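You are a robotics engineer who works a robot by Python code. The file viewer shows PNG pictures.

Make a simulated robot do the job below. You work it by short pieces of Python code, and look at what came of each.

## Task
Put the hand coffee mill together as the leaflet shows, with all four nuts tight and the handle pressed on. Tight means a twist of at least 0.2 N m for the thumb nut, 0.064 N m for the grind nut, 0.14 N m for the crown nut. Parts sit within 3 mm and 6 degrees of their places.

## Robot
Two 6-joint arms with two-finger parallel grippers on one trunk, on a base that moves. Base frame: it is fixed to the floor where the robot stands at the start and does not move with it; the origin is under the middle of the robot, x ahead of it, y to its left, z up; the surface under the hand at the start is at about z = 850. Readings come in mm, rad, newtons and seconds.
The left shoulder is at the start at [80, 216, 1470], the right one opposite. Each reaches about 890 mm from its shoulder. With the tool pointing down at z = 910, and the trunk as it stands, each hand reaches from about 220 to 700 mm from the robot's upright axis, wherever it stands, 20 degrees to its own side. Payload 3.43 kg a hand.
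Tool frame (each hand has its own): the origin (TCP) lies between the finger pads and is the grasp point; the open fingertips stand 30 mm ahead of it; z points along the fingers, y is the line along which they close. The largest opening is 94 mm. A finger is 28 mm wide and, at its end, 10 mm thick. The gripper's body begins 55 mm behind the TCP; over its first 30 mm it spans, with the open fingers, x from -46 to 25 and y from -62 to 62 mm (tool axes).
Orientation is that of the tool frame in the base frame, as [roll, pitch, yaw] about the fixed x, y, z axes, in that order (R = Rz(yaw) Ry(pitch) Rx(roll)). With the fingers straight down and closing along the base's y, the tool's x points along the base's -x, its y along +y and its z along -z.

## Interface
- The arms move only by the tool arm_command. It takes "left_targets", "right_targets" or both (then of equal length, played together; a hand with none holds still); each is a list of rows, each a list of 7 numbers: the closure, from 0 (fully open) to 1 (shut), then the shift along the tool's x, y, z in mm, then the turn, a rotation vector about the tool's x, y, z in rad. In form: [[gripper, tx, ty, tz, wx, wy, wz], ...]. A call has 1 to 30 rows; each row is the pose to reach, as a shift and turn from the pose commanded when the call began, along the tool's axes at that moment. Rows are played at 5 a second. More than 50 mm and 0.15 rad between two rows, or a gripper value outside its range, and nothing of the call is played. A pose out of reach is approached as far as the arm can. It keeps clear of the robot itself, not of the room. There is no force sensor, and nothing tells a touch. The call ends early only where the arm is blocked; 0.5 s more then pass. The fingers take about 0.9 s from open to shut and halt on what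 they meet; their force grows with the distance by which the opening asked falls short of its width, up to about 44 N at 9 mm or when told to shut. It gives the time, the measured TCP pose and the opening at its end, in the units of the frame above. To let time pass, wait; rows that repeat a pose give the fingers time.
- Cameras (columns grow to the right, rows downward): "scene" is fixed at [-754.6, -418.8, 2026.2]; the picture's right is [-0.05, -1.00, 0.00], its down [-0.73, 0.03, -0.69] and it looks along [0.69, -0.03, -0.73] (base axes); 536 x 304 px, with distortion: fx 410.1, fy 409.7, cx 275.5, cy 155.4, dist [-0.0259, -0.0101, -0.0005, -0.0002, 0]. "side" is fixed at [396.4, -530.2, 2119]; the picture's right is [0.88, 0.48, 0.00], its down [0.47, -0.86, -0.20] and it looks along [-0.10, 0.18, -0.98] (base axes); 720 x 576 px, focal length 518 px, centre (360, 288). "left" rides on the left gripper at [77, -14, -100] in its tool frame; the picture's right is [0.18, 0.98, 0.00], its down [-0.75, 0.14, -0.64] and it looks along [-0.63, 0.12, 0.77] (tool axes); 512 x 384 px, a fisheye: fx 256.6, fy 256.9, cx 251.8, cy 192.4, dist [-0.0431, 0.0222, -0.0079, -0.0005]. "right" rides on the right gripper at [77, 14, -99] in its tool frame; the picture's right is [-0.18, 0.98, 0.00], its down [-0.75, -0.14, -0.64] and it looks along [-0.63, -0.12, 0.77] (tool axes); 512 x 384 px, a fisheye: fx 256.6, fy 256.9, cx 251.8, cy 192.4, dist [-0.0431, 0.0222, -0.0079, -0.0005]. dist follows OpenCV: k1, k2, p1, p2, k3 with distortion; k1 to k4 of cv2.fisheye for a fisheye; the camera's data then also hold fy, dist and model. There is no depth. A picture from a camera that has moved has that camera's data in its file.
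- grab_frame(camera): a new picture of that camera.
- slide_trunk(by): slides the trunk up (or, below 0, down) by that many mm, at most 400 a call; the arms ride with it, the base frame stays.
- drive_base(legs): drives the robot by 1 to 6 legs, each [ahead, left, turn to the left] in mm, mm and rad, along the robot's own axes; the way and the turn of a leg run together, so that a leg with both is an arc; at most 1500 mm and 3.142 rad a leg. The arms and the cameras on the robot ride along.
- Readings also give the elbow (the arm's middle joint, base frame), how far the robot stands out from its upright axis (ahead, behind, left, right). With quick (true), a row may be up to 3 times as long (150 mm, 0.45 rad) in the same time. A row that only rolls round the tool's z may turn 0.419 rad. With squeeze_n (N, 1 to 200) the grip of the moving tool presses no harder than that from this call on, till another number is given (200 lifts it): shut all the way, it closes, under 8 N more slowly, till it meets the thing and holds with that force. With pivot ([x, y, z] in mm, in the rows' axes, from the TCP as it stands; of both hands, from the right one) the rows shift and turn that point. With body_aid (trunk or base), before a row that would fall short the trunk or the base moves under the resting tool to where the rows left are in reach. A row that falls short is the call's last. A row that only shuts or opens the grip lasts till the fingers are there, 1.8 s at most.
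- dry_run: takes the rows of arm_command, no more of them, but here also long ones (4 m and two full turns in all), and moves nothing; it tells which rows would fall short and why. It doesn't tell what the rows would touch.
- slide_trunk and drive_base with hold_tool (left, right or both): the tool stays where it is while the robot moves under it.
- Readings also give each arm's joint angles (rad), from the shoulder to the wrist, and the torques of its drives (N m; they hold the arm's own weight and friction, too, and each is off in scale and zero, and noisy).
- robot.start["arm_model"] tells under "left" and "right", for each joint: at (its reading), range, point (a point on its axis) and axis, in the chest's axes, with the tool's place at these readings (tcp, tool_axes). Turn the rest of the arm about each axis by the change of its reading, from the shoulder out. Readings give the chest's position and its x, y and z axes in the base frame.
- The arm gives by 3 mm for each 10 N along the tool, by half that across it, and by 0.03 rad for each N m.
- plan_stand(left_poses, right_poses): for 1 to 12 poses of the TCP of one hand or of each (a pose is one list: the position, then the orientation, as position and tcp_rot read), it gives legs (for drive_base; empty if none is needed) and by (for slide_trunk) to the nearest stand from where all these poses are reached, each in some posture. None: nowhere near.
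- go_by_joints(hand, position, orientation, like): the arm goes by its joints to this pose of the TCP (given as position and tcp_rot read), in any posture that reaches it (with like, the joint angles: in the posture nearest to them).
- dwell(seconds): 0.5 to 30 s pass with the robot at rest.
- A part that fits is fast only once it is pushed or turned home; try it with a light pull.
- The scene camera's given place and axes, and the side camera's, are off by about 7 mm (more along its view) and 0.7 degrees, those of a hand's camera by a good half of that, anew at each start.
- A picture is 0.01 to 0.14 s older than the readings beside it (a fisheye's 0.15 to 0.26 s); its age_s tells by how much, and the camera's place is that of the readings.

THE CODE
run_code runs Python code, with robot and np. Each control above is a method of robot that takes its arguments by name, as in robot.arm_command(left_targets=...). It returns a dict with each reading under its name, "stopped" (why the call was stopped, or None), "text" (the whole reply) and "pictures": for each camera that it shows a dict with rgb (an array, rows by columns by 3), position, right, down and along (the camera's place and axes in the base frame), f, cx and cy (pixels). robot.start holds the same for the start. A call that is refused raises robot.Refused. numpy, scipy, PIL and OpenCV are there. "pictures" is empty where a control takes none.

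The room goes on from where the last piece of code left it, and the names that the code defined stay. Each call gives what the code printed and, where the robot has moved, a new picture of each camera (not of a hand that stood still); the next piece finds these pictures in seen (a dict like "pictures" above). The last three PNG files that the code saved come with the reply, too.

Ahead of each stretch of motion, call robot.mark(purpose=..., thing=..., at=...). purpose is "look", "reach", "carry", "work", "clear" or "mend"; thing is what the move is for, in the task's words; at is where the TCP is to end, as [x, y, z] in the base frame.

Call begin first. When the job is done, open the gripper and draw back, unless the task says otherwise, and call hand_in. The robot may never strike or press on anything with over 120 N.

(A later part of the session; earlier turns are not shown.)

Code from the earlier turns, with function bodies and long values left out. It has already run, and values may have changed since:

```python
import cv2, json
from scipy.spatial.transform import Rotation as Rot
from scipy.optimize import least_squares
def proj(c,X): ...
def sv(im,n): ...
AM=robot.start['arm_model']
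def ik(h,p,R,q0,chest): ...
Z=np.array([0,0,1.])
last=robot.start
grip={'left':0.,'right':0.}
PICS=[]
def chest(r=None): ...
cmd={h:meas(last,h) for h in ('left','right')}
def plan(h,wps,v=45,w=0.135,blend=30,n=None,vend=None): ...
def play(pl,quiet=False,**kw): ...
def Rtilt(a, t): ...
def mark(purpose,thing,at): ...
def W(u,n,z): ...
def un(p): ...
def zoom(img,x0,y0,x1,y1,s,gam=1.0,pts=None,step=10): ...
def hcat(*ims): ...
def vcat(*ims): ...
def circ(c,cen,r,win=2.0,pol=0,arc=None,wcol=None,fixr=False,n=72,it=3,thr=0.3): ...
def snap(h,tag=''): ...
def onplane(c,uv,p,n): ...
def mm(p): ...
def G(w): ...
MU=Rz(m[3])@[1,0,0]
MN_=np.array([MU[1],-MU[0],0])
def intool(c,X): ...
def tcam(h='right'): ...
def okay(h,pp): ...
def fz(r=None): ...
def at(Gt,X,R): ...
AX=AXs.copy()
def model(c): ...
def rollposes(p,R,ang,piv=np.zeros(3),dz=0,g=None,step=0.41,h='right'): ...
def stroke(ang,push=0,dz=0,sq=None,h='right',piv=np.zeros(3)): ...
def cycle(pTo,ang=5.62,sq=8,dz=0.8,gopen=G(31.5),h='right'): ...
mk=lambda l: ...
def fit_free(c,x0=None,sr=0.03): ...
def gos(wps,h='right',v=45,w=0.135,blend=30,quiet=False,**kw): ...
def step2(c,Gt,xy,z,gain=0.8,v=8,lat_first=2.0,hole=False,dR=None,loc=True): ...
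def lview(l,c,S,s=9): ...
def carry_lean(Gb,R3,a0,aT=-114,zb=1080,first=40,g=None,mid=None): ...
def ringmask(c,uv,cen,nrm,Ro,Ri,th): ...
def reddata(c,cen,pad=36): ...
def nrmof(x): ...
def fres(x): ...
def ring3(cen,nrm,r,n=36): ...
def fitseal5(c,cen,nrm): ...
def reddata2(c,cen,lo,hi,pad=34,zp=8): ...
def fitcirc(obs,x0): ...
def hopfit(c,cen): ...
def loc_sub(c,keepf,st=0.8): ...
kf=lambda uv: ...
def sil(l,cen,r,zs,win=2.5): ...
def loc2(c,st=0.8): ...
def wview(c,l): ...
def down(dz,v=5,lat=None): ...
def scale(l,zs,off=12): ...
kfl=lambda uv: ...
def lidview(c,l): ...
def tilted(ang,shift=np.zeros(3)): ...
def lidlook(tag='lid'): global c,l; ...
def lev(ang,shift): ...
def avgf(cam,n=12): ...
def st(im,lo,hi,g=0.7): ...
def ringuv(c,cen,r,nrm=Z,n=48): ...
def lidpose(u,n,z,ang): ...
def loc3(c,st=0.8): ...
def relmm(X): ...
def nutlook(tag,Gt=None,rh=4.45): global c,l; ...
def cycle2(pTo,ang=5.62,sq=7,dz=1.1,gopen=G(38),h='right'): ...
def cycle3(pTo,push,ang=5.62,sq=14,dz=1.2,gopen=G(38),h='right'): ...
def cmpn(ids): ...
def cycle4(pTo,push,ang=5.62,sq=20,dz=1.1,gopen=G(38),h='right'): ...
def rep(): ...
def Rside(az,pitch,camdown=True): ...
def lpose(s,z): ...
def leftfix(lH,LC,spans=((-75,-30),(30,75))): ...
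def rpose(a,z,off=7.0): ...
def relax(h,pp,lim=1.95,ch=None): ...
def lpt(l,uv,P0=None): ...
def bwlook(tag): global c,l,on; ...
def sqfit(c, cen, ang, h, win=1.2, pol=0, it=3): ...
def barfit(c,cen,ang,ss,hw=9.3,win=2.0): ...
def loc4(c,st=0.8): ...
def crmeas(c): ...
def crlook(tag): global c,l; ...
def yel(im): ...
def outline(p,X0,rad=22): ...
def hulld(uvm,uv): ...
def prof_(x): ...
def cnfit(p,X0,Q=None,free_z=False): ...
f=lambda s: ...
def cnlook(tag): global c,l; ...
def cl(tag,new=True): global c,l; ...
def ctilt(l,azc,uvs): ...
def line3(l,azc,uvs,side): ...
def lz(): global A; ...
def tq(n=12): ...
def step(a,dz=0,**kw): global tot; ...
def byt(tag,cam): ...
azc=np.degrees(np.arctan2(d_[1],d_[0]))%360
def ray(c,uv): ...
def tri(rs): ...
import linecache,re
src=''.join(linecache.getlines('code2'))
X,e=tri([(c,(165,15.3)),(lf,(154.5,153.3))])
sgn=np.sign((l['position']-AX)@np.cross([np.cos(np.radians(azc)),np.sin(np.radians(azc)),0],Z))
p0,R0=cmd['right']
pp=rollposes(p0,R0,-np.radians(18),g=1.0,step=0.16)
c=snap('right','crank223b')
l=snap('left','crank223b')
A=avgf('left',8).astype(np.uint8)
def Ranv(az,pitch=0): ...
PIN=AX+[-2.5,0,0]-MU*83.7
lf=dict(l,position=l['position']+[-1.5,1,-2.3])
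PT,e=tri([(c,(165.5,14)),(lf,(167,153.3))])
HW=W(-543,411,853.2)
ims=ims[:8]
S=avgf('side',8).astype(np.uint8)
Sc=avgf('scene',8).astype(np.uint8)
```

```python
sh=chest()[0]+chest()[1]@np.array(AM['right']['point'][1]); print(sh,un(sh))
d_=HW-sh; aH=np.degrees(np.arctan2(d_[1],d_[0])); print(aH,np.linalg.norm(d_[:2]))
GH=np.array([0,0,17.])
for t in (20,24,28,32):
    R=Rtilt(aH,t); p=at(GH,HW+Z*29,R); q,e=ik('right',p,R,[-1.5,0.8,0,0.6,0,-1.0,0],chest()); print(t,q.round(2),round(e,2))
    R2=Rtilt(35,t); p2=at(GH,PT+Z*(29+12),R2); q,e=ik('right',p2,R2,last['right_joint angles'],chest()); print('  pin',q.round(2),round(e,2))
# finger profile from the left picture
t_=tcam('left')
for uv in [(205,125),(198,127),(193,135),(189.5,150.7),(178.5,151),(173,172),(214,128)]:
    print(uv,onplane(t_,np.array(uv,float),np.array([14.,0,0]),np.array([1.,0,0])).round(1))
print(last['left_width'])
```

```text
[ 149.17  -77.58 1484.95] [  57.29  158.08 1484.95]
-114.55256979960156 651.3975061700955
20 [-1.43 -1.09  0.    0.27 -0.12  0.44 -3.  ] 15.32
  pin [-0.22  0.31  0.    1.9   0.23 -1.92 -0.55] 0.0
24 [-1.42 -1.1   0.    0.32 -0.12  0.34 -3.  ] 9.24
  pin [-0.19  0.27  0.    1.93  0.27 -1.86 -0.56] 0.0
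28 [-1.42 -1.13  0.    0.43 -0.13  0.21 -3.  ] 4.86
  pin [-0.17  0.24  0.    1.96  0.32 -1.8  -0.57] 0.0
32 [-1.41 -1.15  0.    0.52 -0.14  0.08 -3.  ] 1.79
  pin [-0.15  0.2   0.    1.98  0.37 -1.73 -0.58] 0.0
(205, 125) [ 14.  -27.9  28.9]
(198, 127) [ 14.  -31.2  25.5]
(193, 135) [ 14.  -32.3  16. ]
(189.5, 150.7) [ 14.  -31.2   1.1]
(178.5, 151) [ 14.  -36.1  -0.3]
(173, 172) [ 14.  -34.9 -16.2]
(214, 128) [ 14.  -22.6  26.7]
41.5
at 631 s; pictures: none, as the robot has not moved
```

```python
tH=26
RH=Rtilt(aH,tH); pHg=at(GH,HW+Z*29,RH); pHh=pHg-RH[:,2]*30+Z*28
def pol(az,r,z): return np.array([sh[0]+r*np.cos(np.radians(az)),sh[1]+r*np.sin(np.radians(az)),z])
p0,R0=cmd['right']; a0=np.degrees(np.arctan2(-R0[1,0],-R0[0,0])); print('a0',a0,p0)
wps=[(p0+Z*1,R0,G(40)),(p0+Z*32,Rtilt(a0-3,7),G(44)),(pol(-2,490,1135),Rtilt(a0-18,16),G(48)),(pol(-25,450,1115),Rtilt(-18,22)),(pol(-50,450,1075),Rtilt(-48,tH)),(pol(-75,500,1030),Rtilt(-75,tH)),(pol(-98,565,990),Rtilt(-98,tH)),(pHh,RH,G(50))]
ppR=plan('right',wps,v=45,w=0.135,blend=25)
ppR=[(p0,R0,G(40))]+ppR
q=np.array(last['right_joint angles'])
for k,(p,R,g) in enumerate(ppR):
    q,e=ik('right',p,R,q,chest())
    if k%2==0 or k<8 or e>0.3: print(k,un(p).round(),q.round(2),round(e,2),round(g,2))
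q,e=ik('right',pHg,RH,q,chest()); print('grasp',q.round(2),e)
RA=Ranv(-62); PINc=np.r_[PT[:2],0]; pA=PINc+Z*1020-RA[:,2]*22; pA0=pA-RA[:,2]*45
pl,Rl=cmd['left']; Rmid=(Rot.from_matrix(Rl)*Rot.from_rotvec(Rot.from_matrix(Rl.T@RA).as_rotvec()*0.55)).as_matrix()
ppL=plan('left',[(np.array([622,92,1050.]),Rmid,0.8),(pA0,RA,1.0)],n=len(ppR)-6,blend=25); ppL=[(pl,Rl,grip['left'])]*2+ppL+[ppL[-1]]*4
q=np.array(last['left_joint angles'])
for k,(p,R,g) in enumerate(ppL):
    q,e=ik('left',p,R,q,chest())
    pts=np.array([[x,y,z] for x in(-14,14) for y in(-32,32) for z in(30,)]+[[x,y,z] for x in(-46,25) for y in(-62,0,62) for z in(-55,-85)]+[[95,-14,-100]])@R.T+p
    rr=np.linalg.norm((pts-AX)[:,:2],axis=1); j=rr.argmin()
    if k%3==0: print(k,p.round(),q.round(2),round(e,2),'min r',rr[j].round(),pts[j,2].round(),'zmin',pts[:,2].min().round())
print(len(ppR),len(ppL),okay('right',ppR),okay('left',ppL))
```

```text
a0 28.884268009212526 [ 694.89   -0.34 1085.8 ]
0 [ 511.  471. 1086.] [-0.41  0.62  0.    1.31 -0.   -1.94 -0.36] 0.0 0.57
1 [ 510.  471. 1105.] [-0.4   0.6   0.    1.42  0.03 -1.95 -0.33] 0.0 0.55
2 [ 486.  478. 1122.] [-0.35  0.52  0.    1.6   0.05 -1.97 -0.28] 0.0 0.52
3 [ 444.  491. 1129.] [-0.28  0.44  0.    1.76  0.06 -1.98 -0.24] 0.0 0.5
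4 [ 403.  504. 1133.] [-0.2   0.36  0.    1.89  0.07 -1.98 -0.21] 0.0 0.49
5 [ 363.  520. 1130.] [-0.11  0.31  0.    1.96  0.07 -1.97 -0.19] 0.0 0.49
6 [ 323.  536. 1126.] [-0.03  0.26  0.    2.01  0.06 -1.94 -0.16] 0.0 0.49
7 [ 283.  552. 1121.] [ 0.07  0.22  0.    2.04  0.06 -1.91 -0.14] 0.0 0.49
8 [ 243.  568. 1116.] [ 0.16  0.19  0.    2.06  0.06 -1.88 -0.13] 0.0 0.49
10 [ 159.  586. 1101.] [ 0.35  0.12  0.    2.08  0.04 -1.8  -0.09] 0.0 0.49
12 [  75.  601. 1083.] [ 0.53  0.09  0.    2.06  0.03 -1.7  -0.06] 0.0 0.49
14 [  -9.  606. 1065.] [ 0.72  0.09  0.    1.99  0.02 -1.63 -0.04] 0.0 0.49
16 [ -94.  604. 1047.] [ 0.9   0.11  0.    1.9   0.01 -1.56 -0.03] 0.0 0.49
18 [-179.  598. 1029.] [ 1.05  0.17  0.    1.76  0.   -1.48 -0.  ] 0.0 0.49
20 [-259.  566. 1014.] [ 1.22  0.21  0.    1.66  0.01 -1.42 -0.01] 0.0 0.49
22 [-338.  534.  998.] [ 1.37  0.29  0.    1.51  0.   -1.34 -0.01] 0.0 0.49
24 [-411.  492.  982.] [ 1.51  0.37  0.    1.33  0.   -1.25 -0.01] 0.0 0.48
26 [-478.  439.  964.] [ 1.65  0.47  0.    1.13  0.   -1.14 -0.01] 0.0 0.47
28 [-524.  403.  952.] [ 1.73  0.57  0.    0.91 -0.   -1.03  0.  ] 0.0 0.47
grasp [ 1.73  0.84  0.    0.22  0.   -0.6   0.  ] 1.0720659306055793
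0 [ 681.  101. 1064.] [ 0.1   0.11  0.    1.71  0.96 -1.42 -1.18] 0.0 min r 75.0 1061.0 zmin 1034.0
3 [ 674.  100. 1062.] [ 0.11  0.09  0.    1.7   1.01 -1.4  -1.11] 0.0 min r 74.0 1057.0 zmin 1028.0
6 [ 659.   98. 1059.] [ 0.12  0.04  0.    1.69  1.12 -1.36 -0.96] 0.0 min r 73.0 1050.0 zmin 1019.0
9 [ 644.   95. 1055.] [ 0.12 -0.02  0.    1.69  1.22 -1.3  -0.82] 0.0 min r 75.0 1041.0 zmin 1015.0
12 [ 629.   93. 1052.] [ 0.11 -0.08  0.    1.69  1.33 -1.22 -0.68] 0.0 min r 79.0 1033.0 zmin 1004.0
15 [ 618.   77. 1045.] [ 0.05 -0.12  0.    1.66  1.44 -1.08 -0.55] 0.0 min r 72.0 1022.0 zmin 987.0
18 [ 612.   50. 1036.] [-0.07 -0.14  0.    1.61  1.57 -0.89 -0.45] 0.0 min r 61.0 1009.0 zmin 973.0
21 [ 605.   22. 1026.] [-0.2  -0.15  0.    1.55  1.75 -0.69 -0.39] 0.0 min r 64.0 996.0 zmin 962.0
24 [ 601.    4. 1020.] [-0.3  -0.15  0.    1.51  1.92 -0.55 -0.4 ] 0.0 min r 73.0 1052.0 zmin 958.0
27 [ 601.    4. 1020.] [-0.3  -0.15  0.    1.51  1.92 -0.55 -0.4 ] 0.0 min r 73.0 1052.0 zmin 958.0
29 29 True True
at 631 s; pictures: scene, side
```

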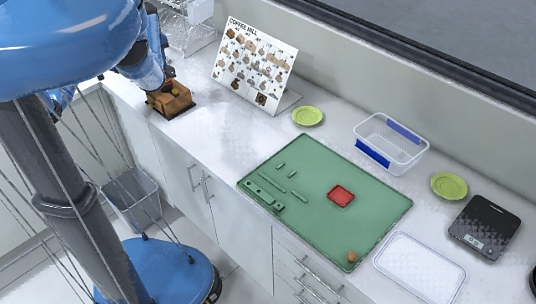

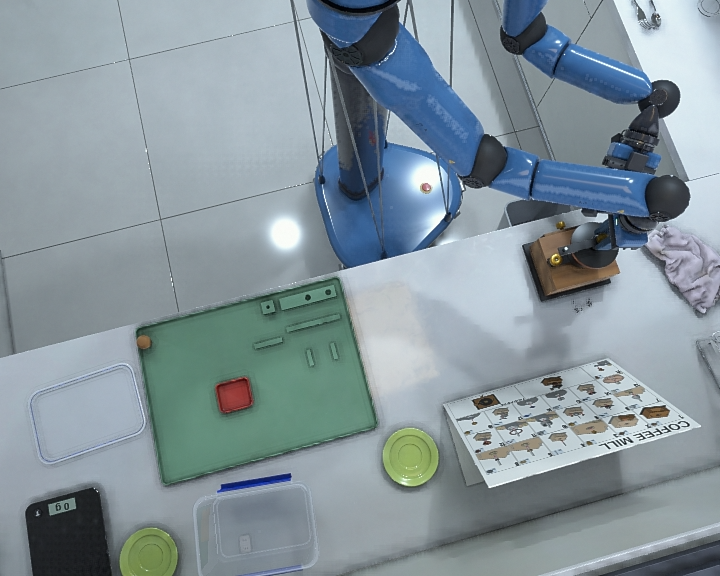

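```python
tH=34
RH=Rtilt(aH,tH); pHg=at(GH,HW+Z*29,RH); pHh=pHg-RH[:,2]*32+Z*20
wps=[(p0+Z*1,R0,G(40)),(p0+Z*38,Rtilt(a0-2,8),G(44)),(pol(-2,490,1138),Rtilt(a0-18,18),G(48)),(pol(-25,450,1115),Rtilt(-18,26)),(pol(-50,450,1075),Rtilt(-48,tH)),(pol(-75,500,1030),Rtilt(-75,tH)),(pol(-98,565,985),Rtilt(-98,tH)),(pHh,RH,G(52))]
ppR=[(p0,R0,G(40))]+plan('right',wps,v=45,w=0.135,blend=20)
q=np.array(last['right_joint angles']); worst=0
for k,(p,R,g) in enumerate(ppR):
    q,e=ik('right',p,R,q,chest()); worst=max(worst,e)
    if k<4: print(k,(p-p0).round(1),q.round(2))
q,e=ik('right',pHg,RH,q,chest()); print('grasp',q.round(2),e,worst)
ppL=plan('left',[(np.array([606,92,1048.]),Rmid,0.8),(pA0,RA,1.0)],n=len(ppR)-6,blend=25); ppL=[(pl,Rl,grip['left'])]*2+ppL+[ppL[-1]]*4
print(len(ppR))
if q[3]>0.4 and e<0.1 and worst<0.3 and okay('right',ppR) and okay('left',ppL):
    mark('clear','crown nut',ppR[2][0])
    mark('reach','handle',pHg)
    play({'right':ppR,'left':ppL},squeeze_n=30)
    c=snap('right','h_hover'); l=snap('left','anvil0')
    sv(hcat(zoom(c['rgb'],170,40,330,200,4.5,0.8,pts=[ringuv(c,HW,10.5),ringuv(c,HW+Z*29,16),ringuv(c,HW+Z*37,10)]),zoom(l['rgb'],150,30,350,230,3.6,0.7)),'a.png')
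```

```text
0 [0. 0. 0.] [-0.41  0.62  0.    1.31 -0.   -1.94 -0.36]
1 [-0.  -0.  21.2] [-0.4   0.6   0.    1.42  0.03 -1.95 -0.34]
2 [-11.2 -18.8  40.8] [-0.35  0.53  0.    1.6   0.06 -1.96 -0.3 ]
3 [-33.3 -56.   46.4] [-0.28  0.44  0.    1.77  0.07 -1.97 -0.25]
grasp [ 1.73  0.63  0.    0.57 -0.   -0.61  0.  ] 4.4143395473933205e-13 1.2693585413437432e-11
29
right t 638.6 p [-109.  -643.7  941.6] err [ 1.12  1.46 -1.22] rot err [ 0.05 -0.21  0.21] w 51.5 q [ 1.73  0.46  0.    1.03  0.01 -0.9  -0.  ] chest z 1484.9 stop None
left t 638.6 p [ 600.5    4.2 1021.1] err [-0.63  0.33  1.1 ] rot err [-0.09 -0.05  0.05] w 0.1 q [-0.3  -0.15  0.    1.52  1.91 -0.55 -0.39] chest z 1484.9 stop None
at 639 s; pictures: scene, right, left, side, a.png
```

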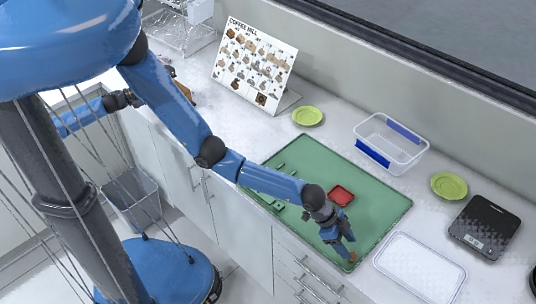

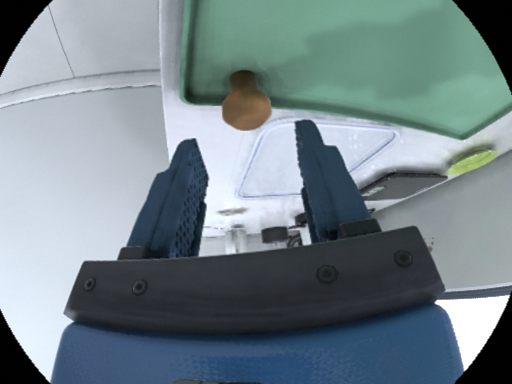

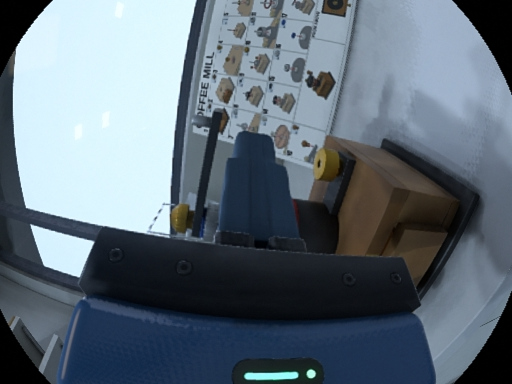

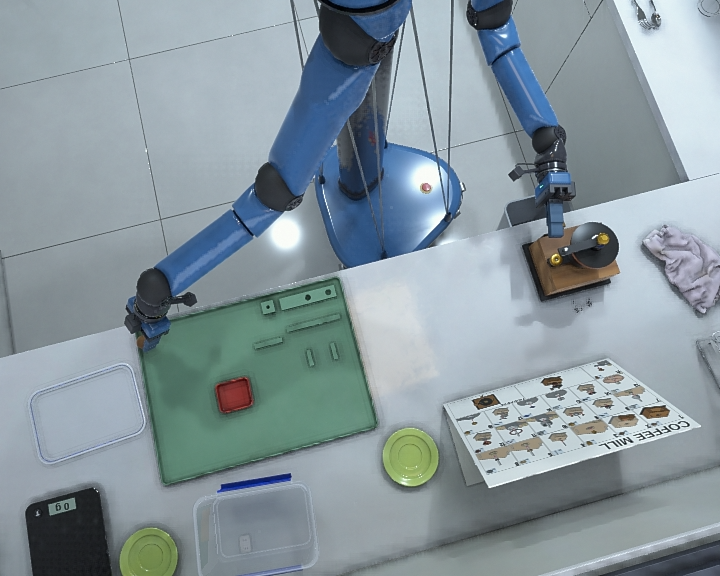

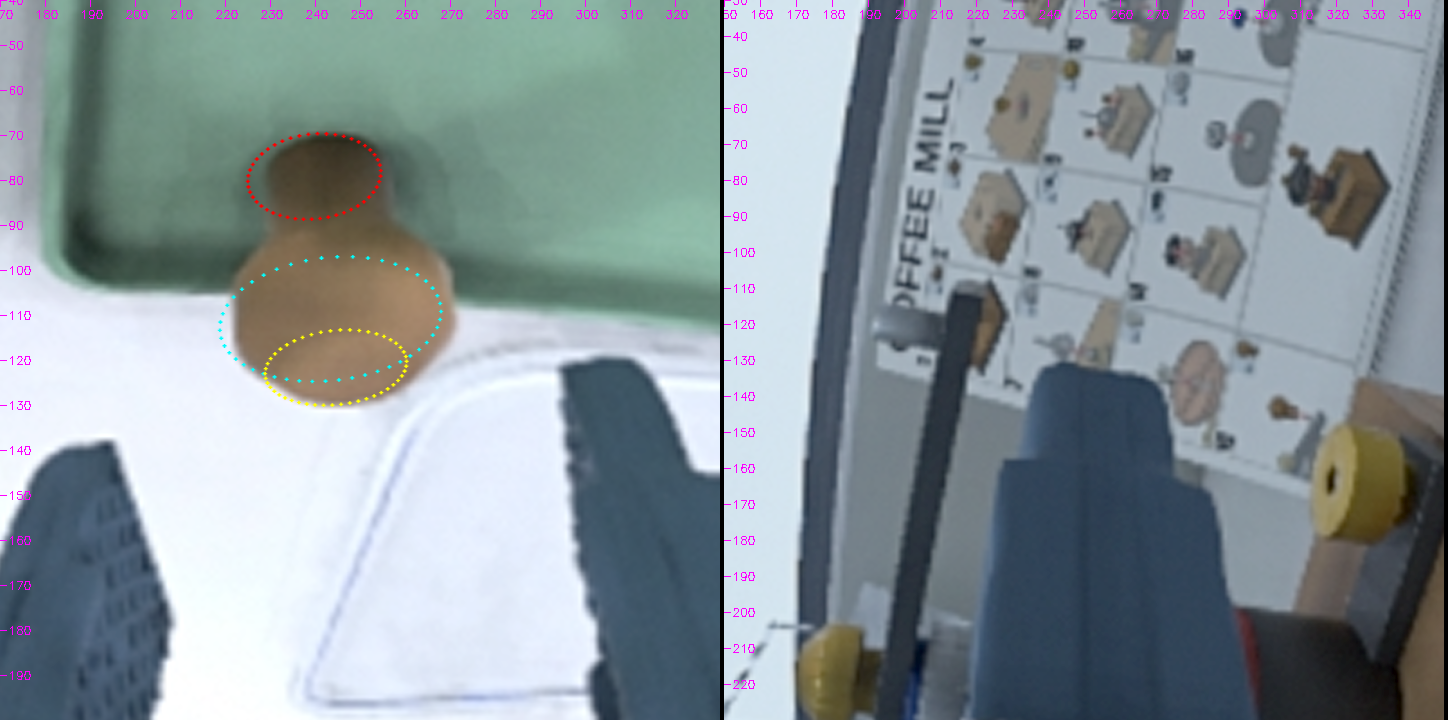

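```python
B=avgf('right',8); cB=dict(c,rgb=B.astype(np.uint8))
def woodout(B,box):
    x0,y0,x1,y1=box; s=6
    im=zoom(B.astype(np.uint8),x0,y0,x1,y1,s,1,step=0).astype(float)
    rg=(im[...,0]-im[...,1])/(im.sum(2)/3+25)
    return im,rg,s
im,rg,s=woodout(B,(205,55,290,140))
m=(rg>0.02).astype(np.uint8); cs,_=cv2.findContours(m,cv2.RETR_EXTERNAL,cv2.CHAIN_APPROX_NONE); o=max(cs,key=len)[:,0]/s+[205,55]; o=o[::10]
HP=np.array([[9.6,0],[9.6,15],[15.8,24],[15.8,30],[10,37]])
def sil(cam,X0,ax,HPp):
    from shapely.geometry import MultiPoint
def sd_union(cam,X0,ax,HPp,o):
    rs=[ringuv(cam,X0+ax*z,r,nrm=ax,n=40) for r,z in HPp]
    return np.min([hulld(np.vstack([rs[i],rs[i+1]]),o) for i in range(len(rs)-1)],axis=0)
def f(x):
    HPp=np.array([[x[2],0],[x[2],x[3]],[x[4],x[5]],[x[4],x[6]],[x[7],37]])
    return np.r_[sd_union(cB,HW+[x[0],x[1],0],Z,HPp,o)/0.4,(x[2:]-[9.6,15,15.8,24,30,10])/[1,4,1,3,3,2]]
s_=least_squares(f,[0,0,9.6,15,15.8,24,30,10],loss='cauchy'); x=s_.x; print(x.round(2),np.abs(s_.fun).mean())
HP=np.array([[x[2],0],[x[2],x[3]],[x[4],x[5]],[x[4],x[6]],[x[7],37]]); HW2=HW+[x[0],x[1],0]
sv(zoom(cB['rgb'],205,55,290,140,9,0.7,pts=[o,np.vstack([ringuv(cB,HW2+Z*z,r) for r,z in HP])]),'a.png')
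```

```text
[ 1.6  -1.03  8.72 13.89 15.97 23.84 31.53 10.99] 0.5735818659605788
at 639 s; pictures: a.png
```

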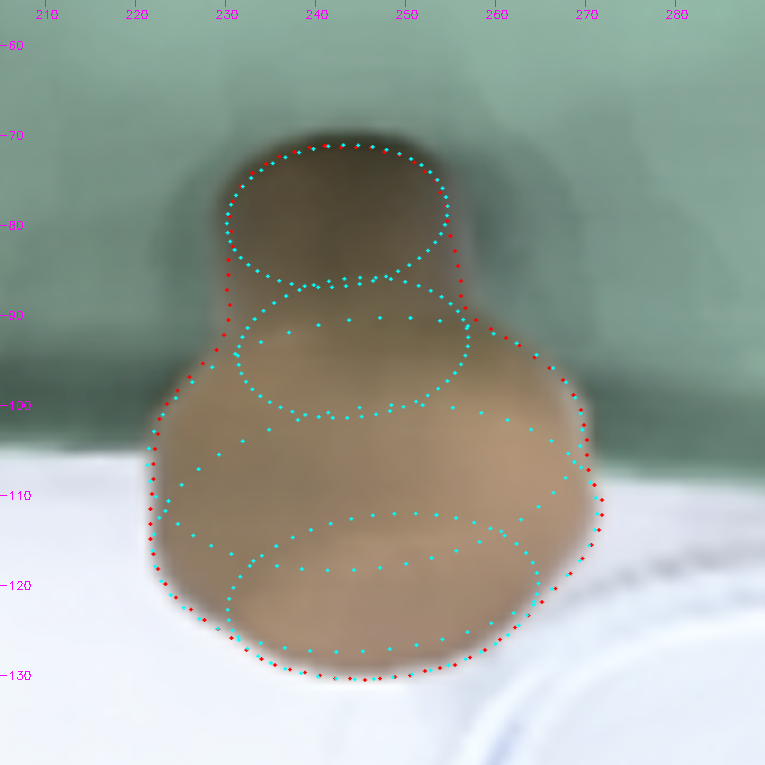

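```python
pHg=at(GH,HW2+Z*28,RH)+[-0.3,-0.4,1.0]
mark('reach','handle',pHg)
pp=plan('right',[(pHg-RH[:,2]*10+Z*4,RH,G(46)),(pHg,RH,G(44))],v=16,blend=8)
play({'right':pp+[(pHg,RH,G(44)),(pHg,RH,1.0)]},squeeze_n=30)
c=snap('right','h_grip')
sv(zoom(c['rgb'],190,70,310,210,6.5,0.7,pts=[np.vstack([ringuv(c,HW2+Z*z,r) for r,z in HP])]),'a.png')
```

```text
right t 641.8 p [-116.2 -661.3  894.7] err [ 0.06  1.56 -1.59] rot err [-0.02 -0.23  0.25] w 30.3 q [ 1.73  0.62  0.    0.59  0.   -0.62  0.  ] chest z 1484.9 stop None
at 642 s; pictures: scene, right, side, a.png
```

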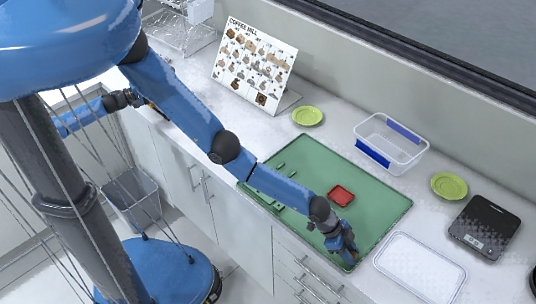

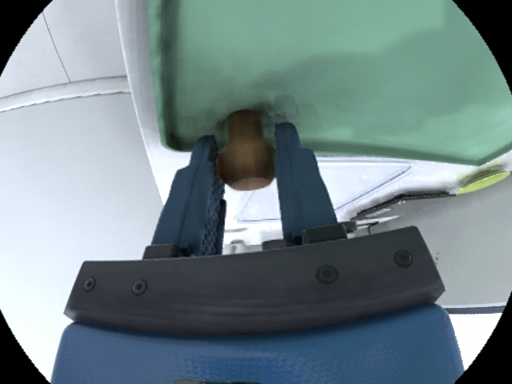

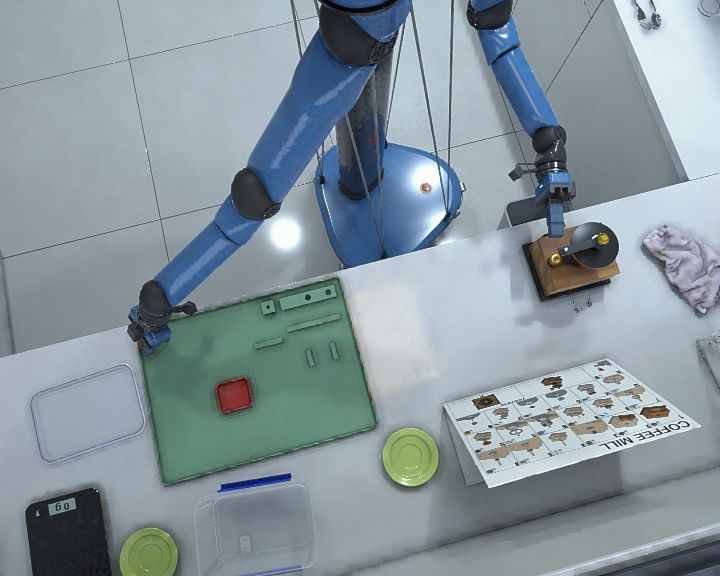

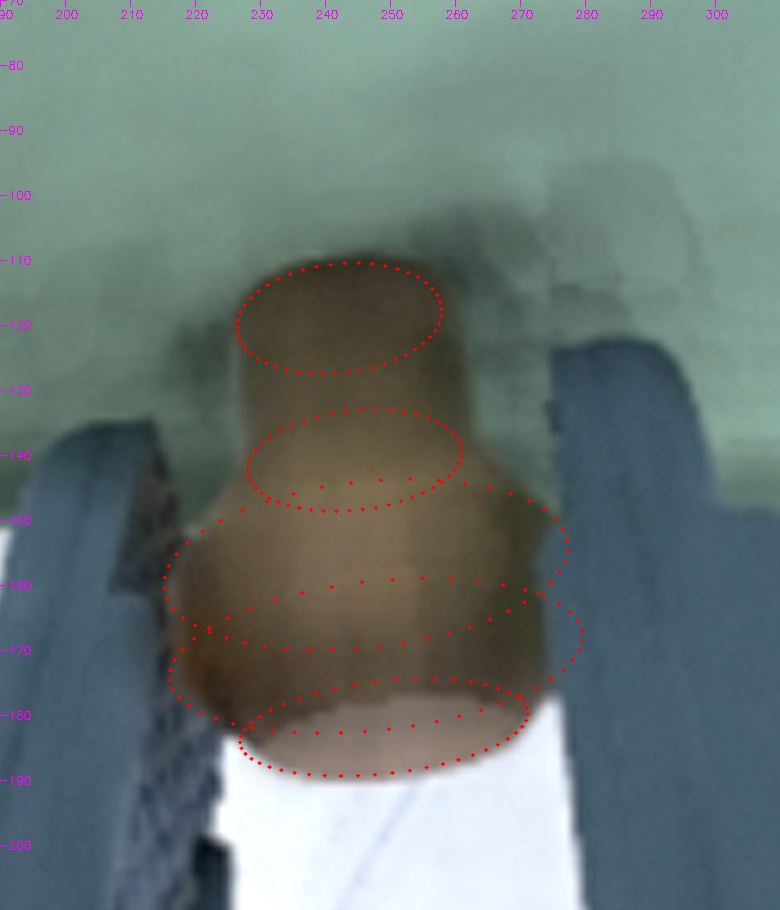

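```python
B=avgf('right',8).astype(np.uint8); cG=dict(c,rgb=B)
azc_=np.degrees(np.arctan2(*(c['position']-HW2)[1::-1]))
o=circ(cG,HW2,9.7,win=2,arc=[(azc_-85,azc_+85)],wcol=[0,1,0.5],n=90); print(o['c']-HW2,o['r'],o['rms'],o['n'])
GHb=intool(c,o['c']); UH=c['pose'][1].T@Z; print('foot in tool',GHb,UH); rHb=o['r']
A=avgf('left',10).astype(np.uint8)
sv(hcat(zoom(B,215,100,275,200,8,0.6,pts=[o['uv']]),zoom(A,160,100,290,240,5.715,0.6)),'a.png')
```

```text
[0.79 0.28 0.  ] 9.47547968641942 0.13891258950286642 36
foot in tool [14.7  -0.25 40.1 ] [-0.56  0.   -0.83]
at 642 s; pictures: a.png
```

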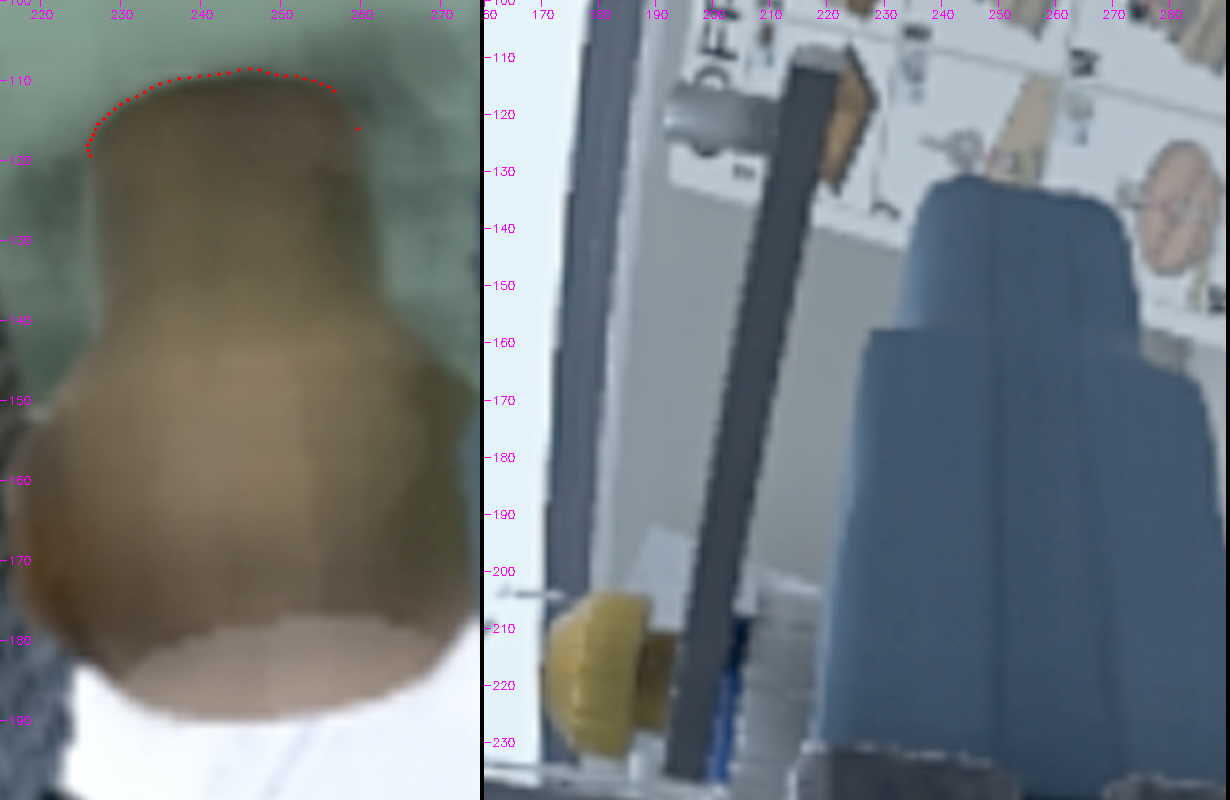

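```python
pL,RL=l['pose']
nrm=-MN_
def onbar(uv,off): return onplane(l,np.array(uv,float),PINc+nrm*off,nrm)
for nm,uv,off in [('pin top',(191.6,120.5),0),('pin foot',(210.5,122),0),('bot end',(222.3,113),9),('bot',(216,148),9),('bot',(209.5,180),9),('bot',(204,207),9),('bot hub',(198.5,236.5),9),('top end',(213.2,112.5),9),('top',(204,165),9),('top hub',(192,235.5),9),('nut top',(171,215),0),('collar',(193,221),0),('washer',(206,214),0)]:
    X=onbar(uv,off); print(nm,mm(X).round(1),intool(l,X).round(1))
t_=tcam('left')
for uv in [(238,134),(234.5,143),(232.5,157),(227.3,158),(272.5,142),(275,162)]:
    print(uv,onplane(t_,np.array(uv,float),np.array([14.,0,0]),np.array([1.,0,0])).round(1))
print(pL,l['position'])
```

```text
pin top [ -84.3   -2.9 1062.5] [ -2.9 -41.6  66.9]
pin foot [ -84.9   -2.9 1048.8] [ -2.3 -27.9  67.1]
bot end [ -93.9  -11.9 1041.2] [  8.7 -20.4  60.7]
bot [ -69.   -11.9 1041.9] [-15.4 -21.1  54.2]
bot [ -44.4  -11.9 1043.5] [-39.1 -22.8  47.8]
bot [ -21.4  -11.9 1045.4] [-61.3 -24.6  41.9]
bot hub [   7.2  -11.9 1047.6] [-88.9 -26.9  34.5]
top end [ -93.4  -11.9 1047.3] [  8.2 -26.4  60.6]
top [ -55.3  -11.9 1048.8] [-28.6 -28.   50.7]
top hub [   7.1  -11.9 1053.1] [-88.8 -32.4  34.5]
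nut top [  -4.1   -2.9 1073.1] [-80.3 -52.3  46.2]
collar [  -1.4   -2.9 1054. ] [-82.9 -33.2  45.4]
washer [  -9.9   -2.9 1043.7] [-74.7 -22.9  47.6]
(238, 134) [14.  -9.4 23.7]
(234.5, 143) [ 14.  -10.8  13.6]
(232.5, 157) [ 14.  -11.1   0.6]
(227.3, 158) [ 14.  -13.4  -0.8]
(272.5, 142) [14.   9.3 21. ]
(275, 162) [14.   8.9  1.8]
[ 600.48    4.12 1020.69] [ 485.8    53.62 1036.05]
at 642 s; pictures: none, as the robot has not moved
```

```python
RP=Rtilt(35,tH); p0,R0=cmd['right']
FT=PINc+Z*1075.5
pP=at(GHb,FT,RP)+Z*1.0
wps=[(p0+Z*45-R0[:,2]*[1,1,0]*15,R0),(pol(-98,565,995),Rtilt(-98,tH)),(pol(-75,500,1045),Rtilt(-72,tH)),(pol(-50,450,1095),Rtilt(-40,tH)),(pol(-24,445,1135),Rtilt(-2,tH)),(pP+[-4,-25,18],Rtilt(30,tH)),(pP,RP)]
ppR=plan('right',wps,v=42,w=0.125,blend=22); ppR+=[ppR[-1]]
q=np.array(last['right_joint angles']); worst=0;q5=0
for k,(p,R,g) in enumerate(ppR):
    q,e=ik('right',p,R,q,chest()); worst=max(worst,e); q5=min(q5,q[5])
    if k>len(ppR)-9 or k<4: print(k,(p+R@GHb-FT).round(1),q.round(2))
pl,Rl=cmd['left']; pA1=pl+RA[:,2]*45+Z*14
pq=plan('left',[(pl+RA[:,2]*40+Z*3,RA),(pA1,RA)],v=8,blend=6); ppL=[(pl,Rl,1.0)]*(len(ppR)-len(pq)-6)+pq+[pq[-1]]*6
print(len(ppR),len(pq),worst,q5,[ (p-pl).round(1) for p,_,_ in pq])
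if worst<0.3 and q5>-1.98 and okay('right',ppR) and okay('left',ppL):
    mark('carry','handle',pP-Z*26)
    play({'right':ppR,'left':ppL},squeeze_n=30)
    c=snap('right','h_over'); l=snap('left','h_over')
    sv(hcat(zoom(c['rgb'],190,50,310,200,5.33,0.7),zoom(l['rgb'],120,80,290,220,5.715,0.6)),'a.png')
```

```text
0 [-751.2 -612.4 -194.9] [ 1.73  0.55  0.    0.81 -0.   -0.77  0.01]
1 [-723.7 -606.8 -168.1] [ 1.69  0.45  0.    1.05  0.   -0.91 -0.  ]
2 [-683.6 -603.1 -156.5] [ 1.64  0.39  0.    1.19  0.   -0.99 -0.01]
3 [-643.5 -599.4 -145. ] [ 1.58  0.34  0.    1.31  0.   -1.05 -0.01]
21 [ -69.8 -206.7   16.5] [ 0.29  0.1   0.    2.17  0.28 -1.73 -0.38]
22 [ -54.  -168.7   18.2] [ 0.21  0.11  0.    2.16  0.3  -1.74 -0.42]
23 [ -39.9 -129.5   18.4] [ 0.12  0.12  0.    2.15  0.32 -1.75 -0.45]
24 [-26.  -90.2  18.7] [ 0.04  0.14  0.    2.12  0.34 -1.75 -0.48]
25 [-12.3 -51.   18.9] [-0.04  0.17  0.    2.08  0.36 -1.75 -0.51]
26 [ -2.2 -15.5  11.5] [-0.11  0.19  0.    2.03  0.38 -1.74 -0.56]
27 [0. 0. 1.] [-0.14  0.19  0.    2.    0.39 -1.71 -0.59]
28 [0. 0. 1.] [-0.14  0.19  0.    2.    0.39 -1.71 -0.59]
29 8 5.911294845510035e-13 -1.7542736408085162 [array([ 2.2, -4.1,  0.3]), array([  5.6, -10.5,   0.9]), array([  9. , -16.9,   1.4]), array([ 12.4, -23.3,   2. ]), array([ 15.8, -29.7,   2.5]), array([ 18.9, -35.5,   5.3]), array([ 20.5, -38.5,  11. ]), array([ 21.1, -39.7,  14. ])]
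right t 648.7 p [ 624.2  -57.1 1115.8] err [ 0.14  3.85 -2.16] rot err [ 0.15 -0.   -0.05] w 30.4 q [-0.15  0.18  0.    2.    0.39 -1.71 -0.58] chest z 1484.9 stop None
left t 648.7 p [ 621.4  -34.9 1034.7] err [-0.86  0.96  0.7 ] rot err [-0.09 -0.05  0.05] w 0.1 q [-0.36 -0.05  0.    1.47  1.89 -0.48 -0.35] chest z 1484.9 stop None
at 649 s; pictures: scene, right, left, side, a.png
```

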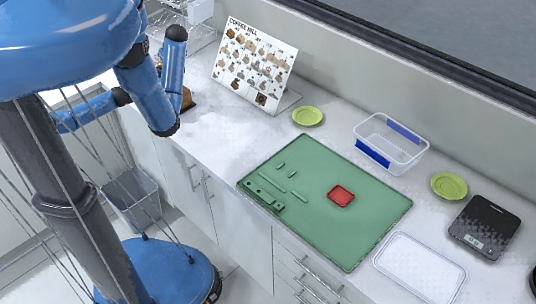

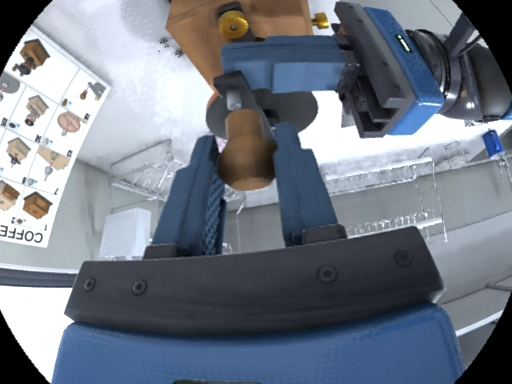

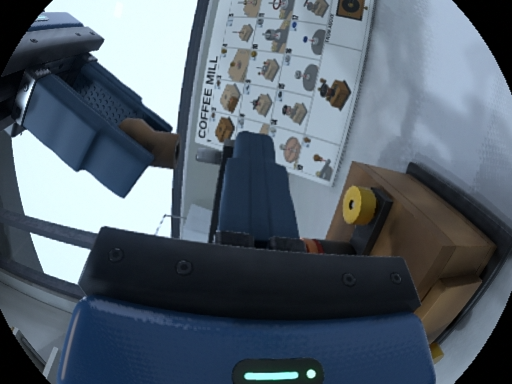

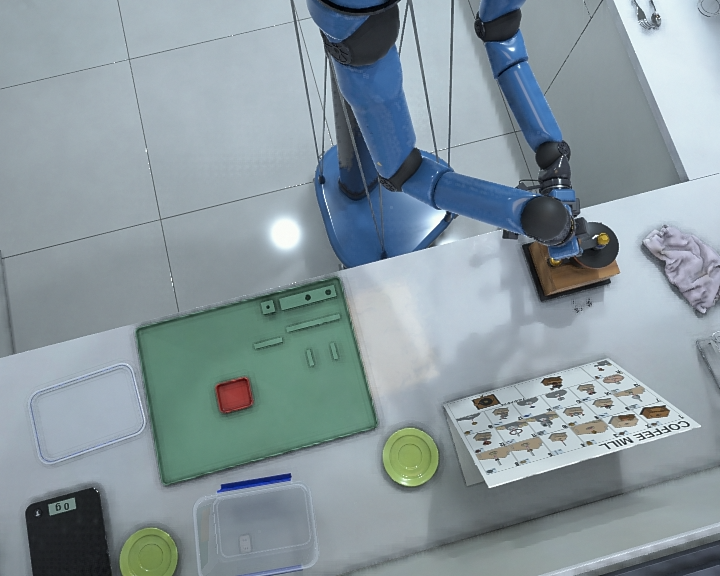

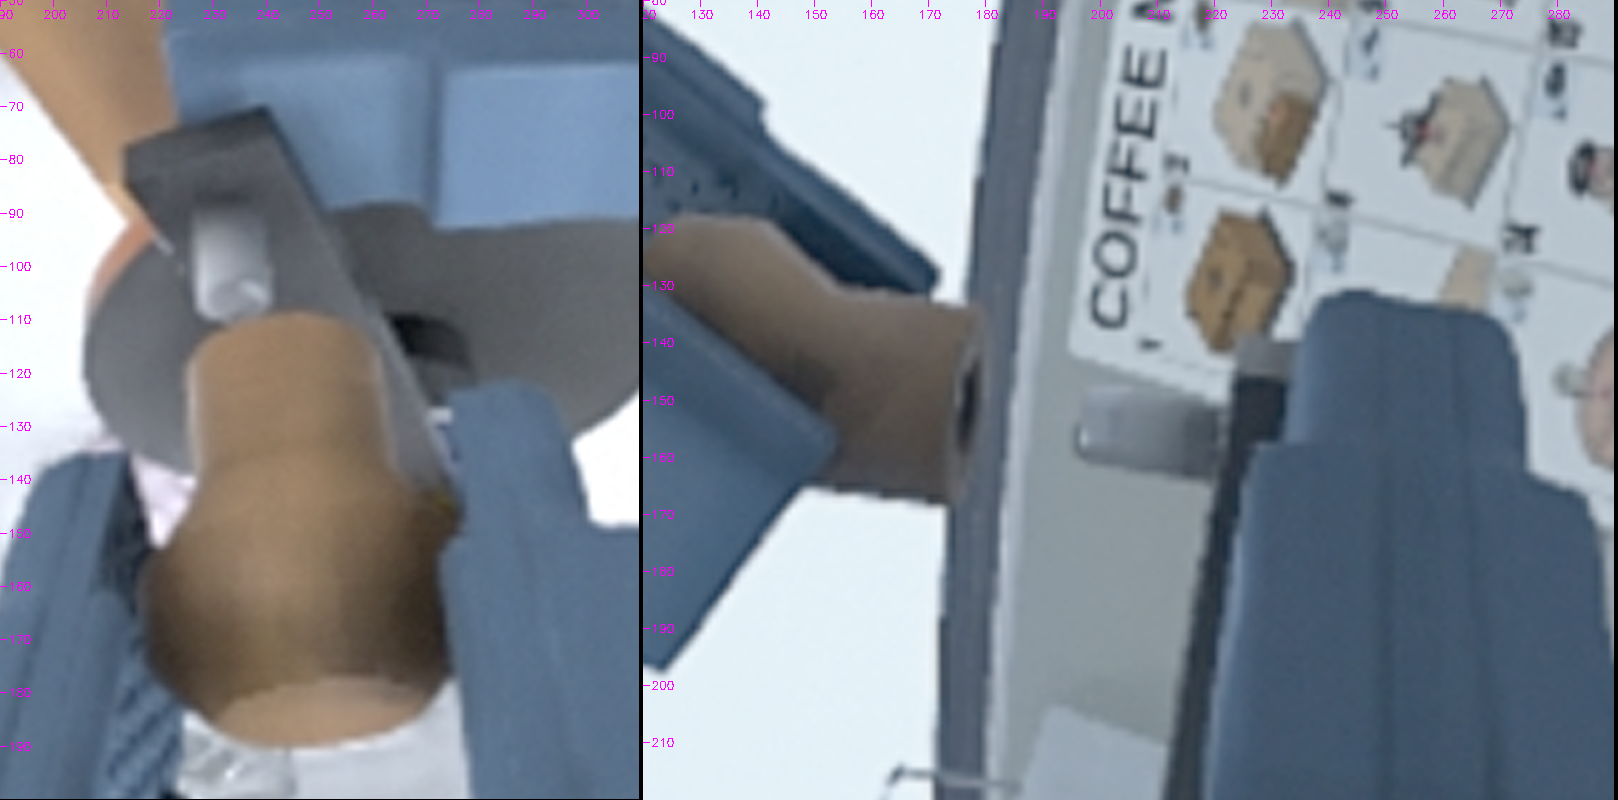

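```python
def hoff(c,l,uvPr,uvPl,uvBl):
    p,R=c['pose']; Fb=p+R@GHb
    Bl,e0=tri([(c,proj(c,Fb)),(l,uvBl)]); Pt,e1=tri([(c,uvPr),(l,uvPl)])
    print('foot by tool',mm(Fb).round(2),'foot tri',mm(Bl).round(2),e0); print('pin',mm(Pt).round(2),e1)
    print('offset foot-pin',(Bl-Pt).round(2)); return Bl-Pt
off=hoff(c,l,(234.3,105.7),(196,154.2),(176.7,150.5))
B=avgf('right',8).astype(np.uint8); A=avgf('left',8).astype(np.uint8)
p,R=c['pose']
sv(hcat(zoom(B,215,80,275,145,12.3,0.8,step=5,pts=[ringuv(c,p+R@GHb,rHb)]),zoom(A,150,120,235,185,9.5,0.6,step=5)),'a.png')
# axis of the handle in the left picture
n_=(l['position']-PINc)*[1,1,0]; n_/=np.linalg.norm(n_); s_=np.cross(Z,n_)
for uv in [(154,131),(177,134),(149,165.5),(173,168.3),(198,148),(220,150),(197,160.6),(218,163.6)]:
    X=onplane(l,np.array(uv,float),PINc,n_); print(uv,((X-PINc)@s_).round(2),X[2].round(2))
```

```text
foot by tool [ -85.33   -5.48 1073.95] foot tri [ -86.79   -5.95 1075.11] [array([0.2, 0.2]), array([ 0.2, -0.2])]
pin [ -84.96   -1.39 1064.17] [array([0.7, 1. ]), array([ 1. , -0.7])]
offset foot-pin [-4.45  2.08 10.93]
(154, 131) 8.34 1090.92
(177, 134) 8.06 1077.01
(149, 165.5) -11.56 1091.11
(173, 168.3) -11.39 1076.55
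(198, 148) 1.7 1063.86
(220, 150) 2.24 1051.46
(197, 160.6) -5.35 1063.41
(218, 163.6) -5.43 1051.46
at 649 s; pictures: a.png
```

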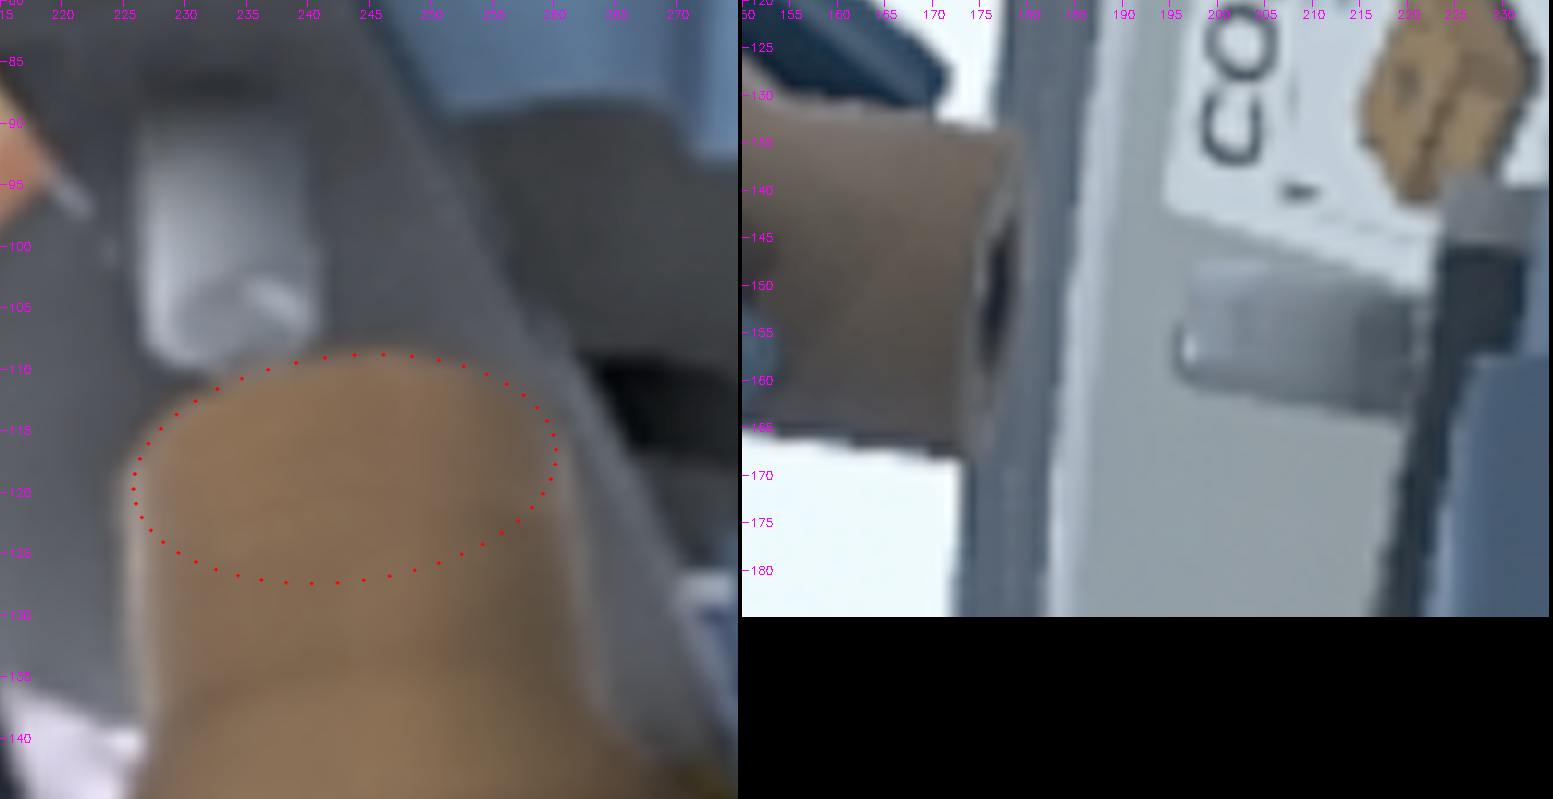

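```python
pc=cmd['right'][0]+[4.0,-1.5,-8]
gos([(pc,)],v=4,blend=1)
def hl(tag):
    global c,l,A,B
    c=snap('right',tag); l=snap('left',tag); B=avgf('right',5).astype(np.uint8); A=avgf('left',5).astype(np.uint8); p,R=c['pose']
    sv(hcat(zoom(B,210,85,275,150,11,0.8,step=5,pts=[ringuv(c,p+R@GHb,rHb)]),zoom(A,170,120,245,185,11,0.6,step=5)),'a.png')
    print('T',fz().round(2),'L',np.array(last['left_joint torques']),last['left_position'])
hl('h2')
```

```text
right t 649.8 p [ 627.2  -59.1 1107.8] err [-0.86  3.35 -2.16] rot err [0.12 0.04 0.07] w 30.4 q [-0.14  0.18  0.    1.97  0.39 -1.68 -0.59] chest z 1484.9 stop None
T [ 0.14 11.57  0.01  6.77  0.31  0.64 -0.02] L [-0.25  7.67  0.62  8.67  0.6  -0.29  0.04] [621.4, -34.9, 1034.7]
at 650 s; pictures: scene, right, side, a.png
```

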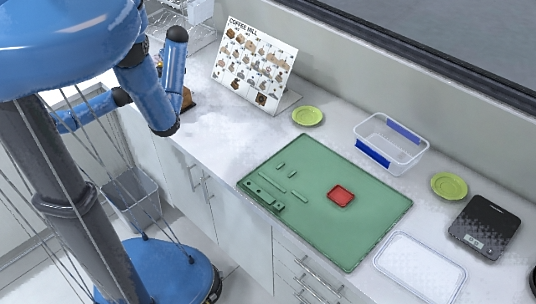

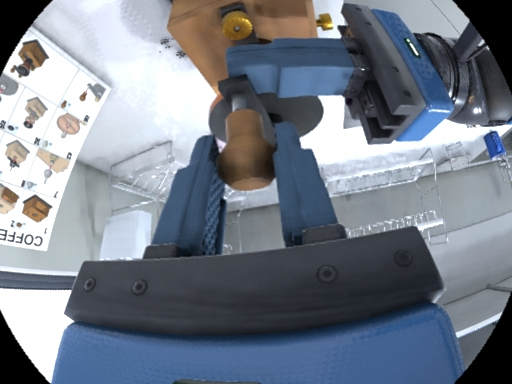

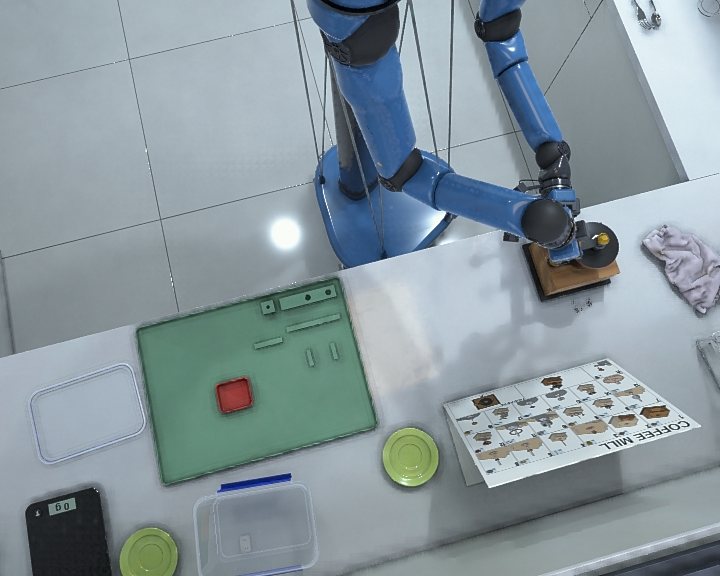

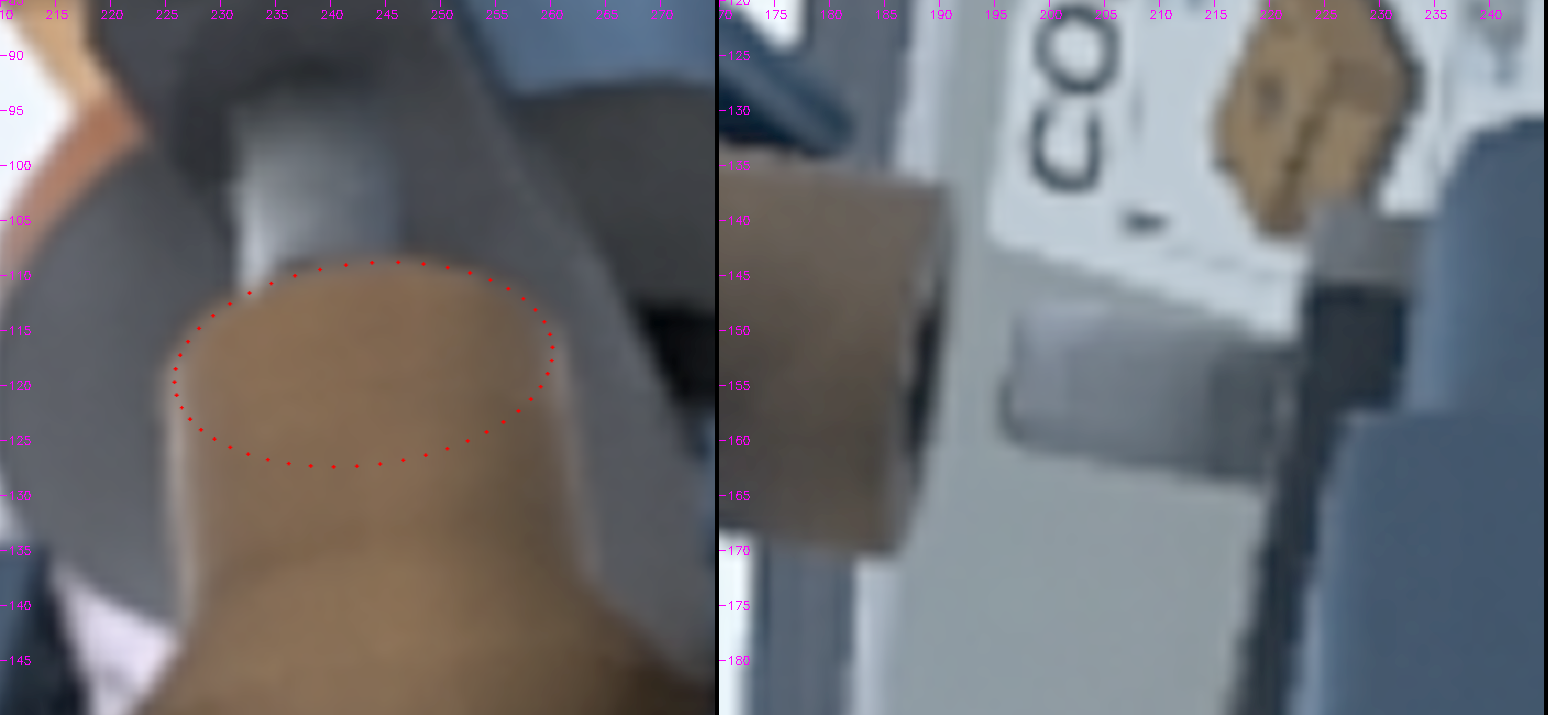

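```python
def vert2(c,uvr,l,uvl):
    M=[];b=[]
    for cam,uv in((c,uvr),(l,uvl)):
        d=ray(cam,np.array(uv,float)); n=np.array([-d[1],d[0]]); n/=np.linalg.norm(n); M.append(n); b.append(n@cam['position'][:2])
    return np.linalg.solve(M,b)
p,R=c['pose']; fuv=proj(c,p+R@GHb)
g_=B.astype(float).mean(2); print(g_[103:108,228:250].mean(0).round())
Fx=vert2(c,fuv,l,(188.4,153.8)); Px=vert2(c,(238.8,105),l,(199,154.6)); print(fuv,Fx,Px,'offset',Fx-Px)
T0=fz().copy(); TL0=np.array(last['left_joint torques'])
```

```text
[ 54.  52.  49.  65. 113. 152. 142. 131. 121. 113. 106.  98.  92.  88.  83.  78.  75.  71.  62.  53.  53.  54.]
[243.05 118.59] [635.18 -54.12] [636.48 -55.19] offset [-1.3   1.07]
at 650 s; pictures: none, as the robot has not moved
```

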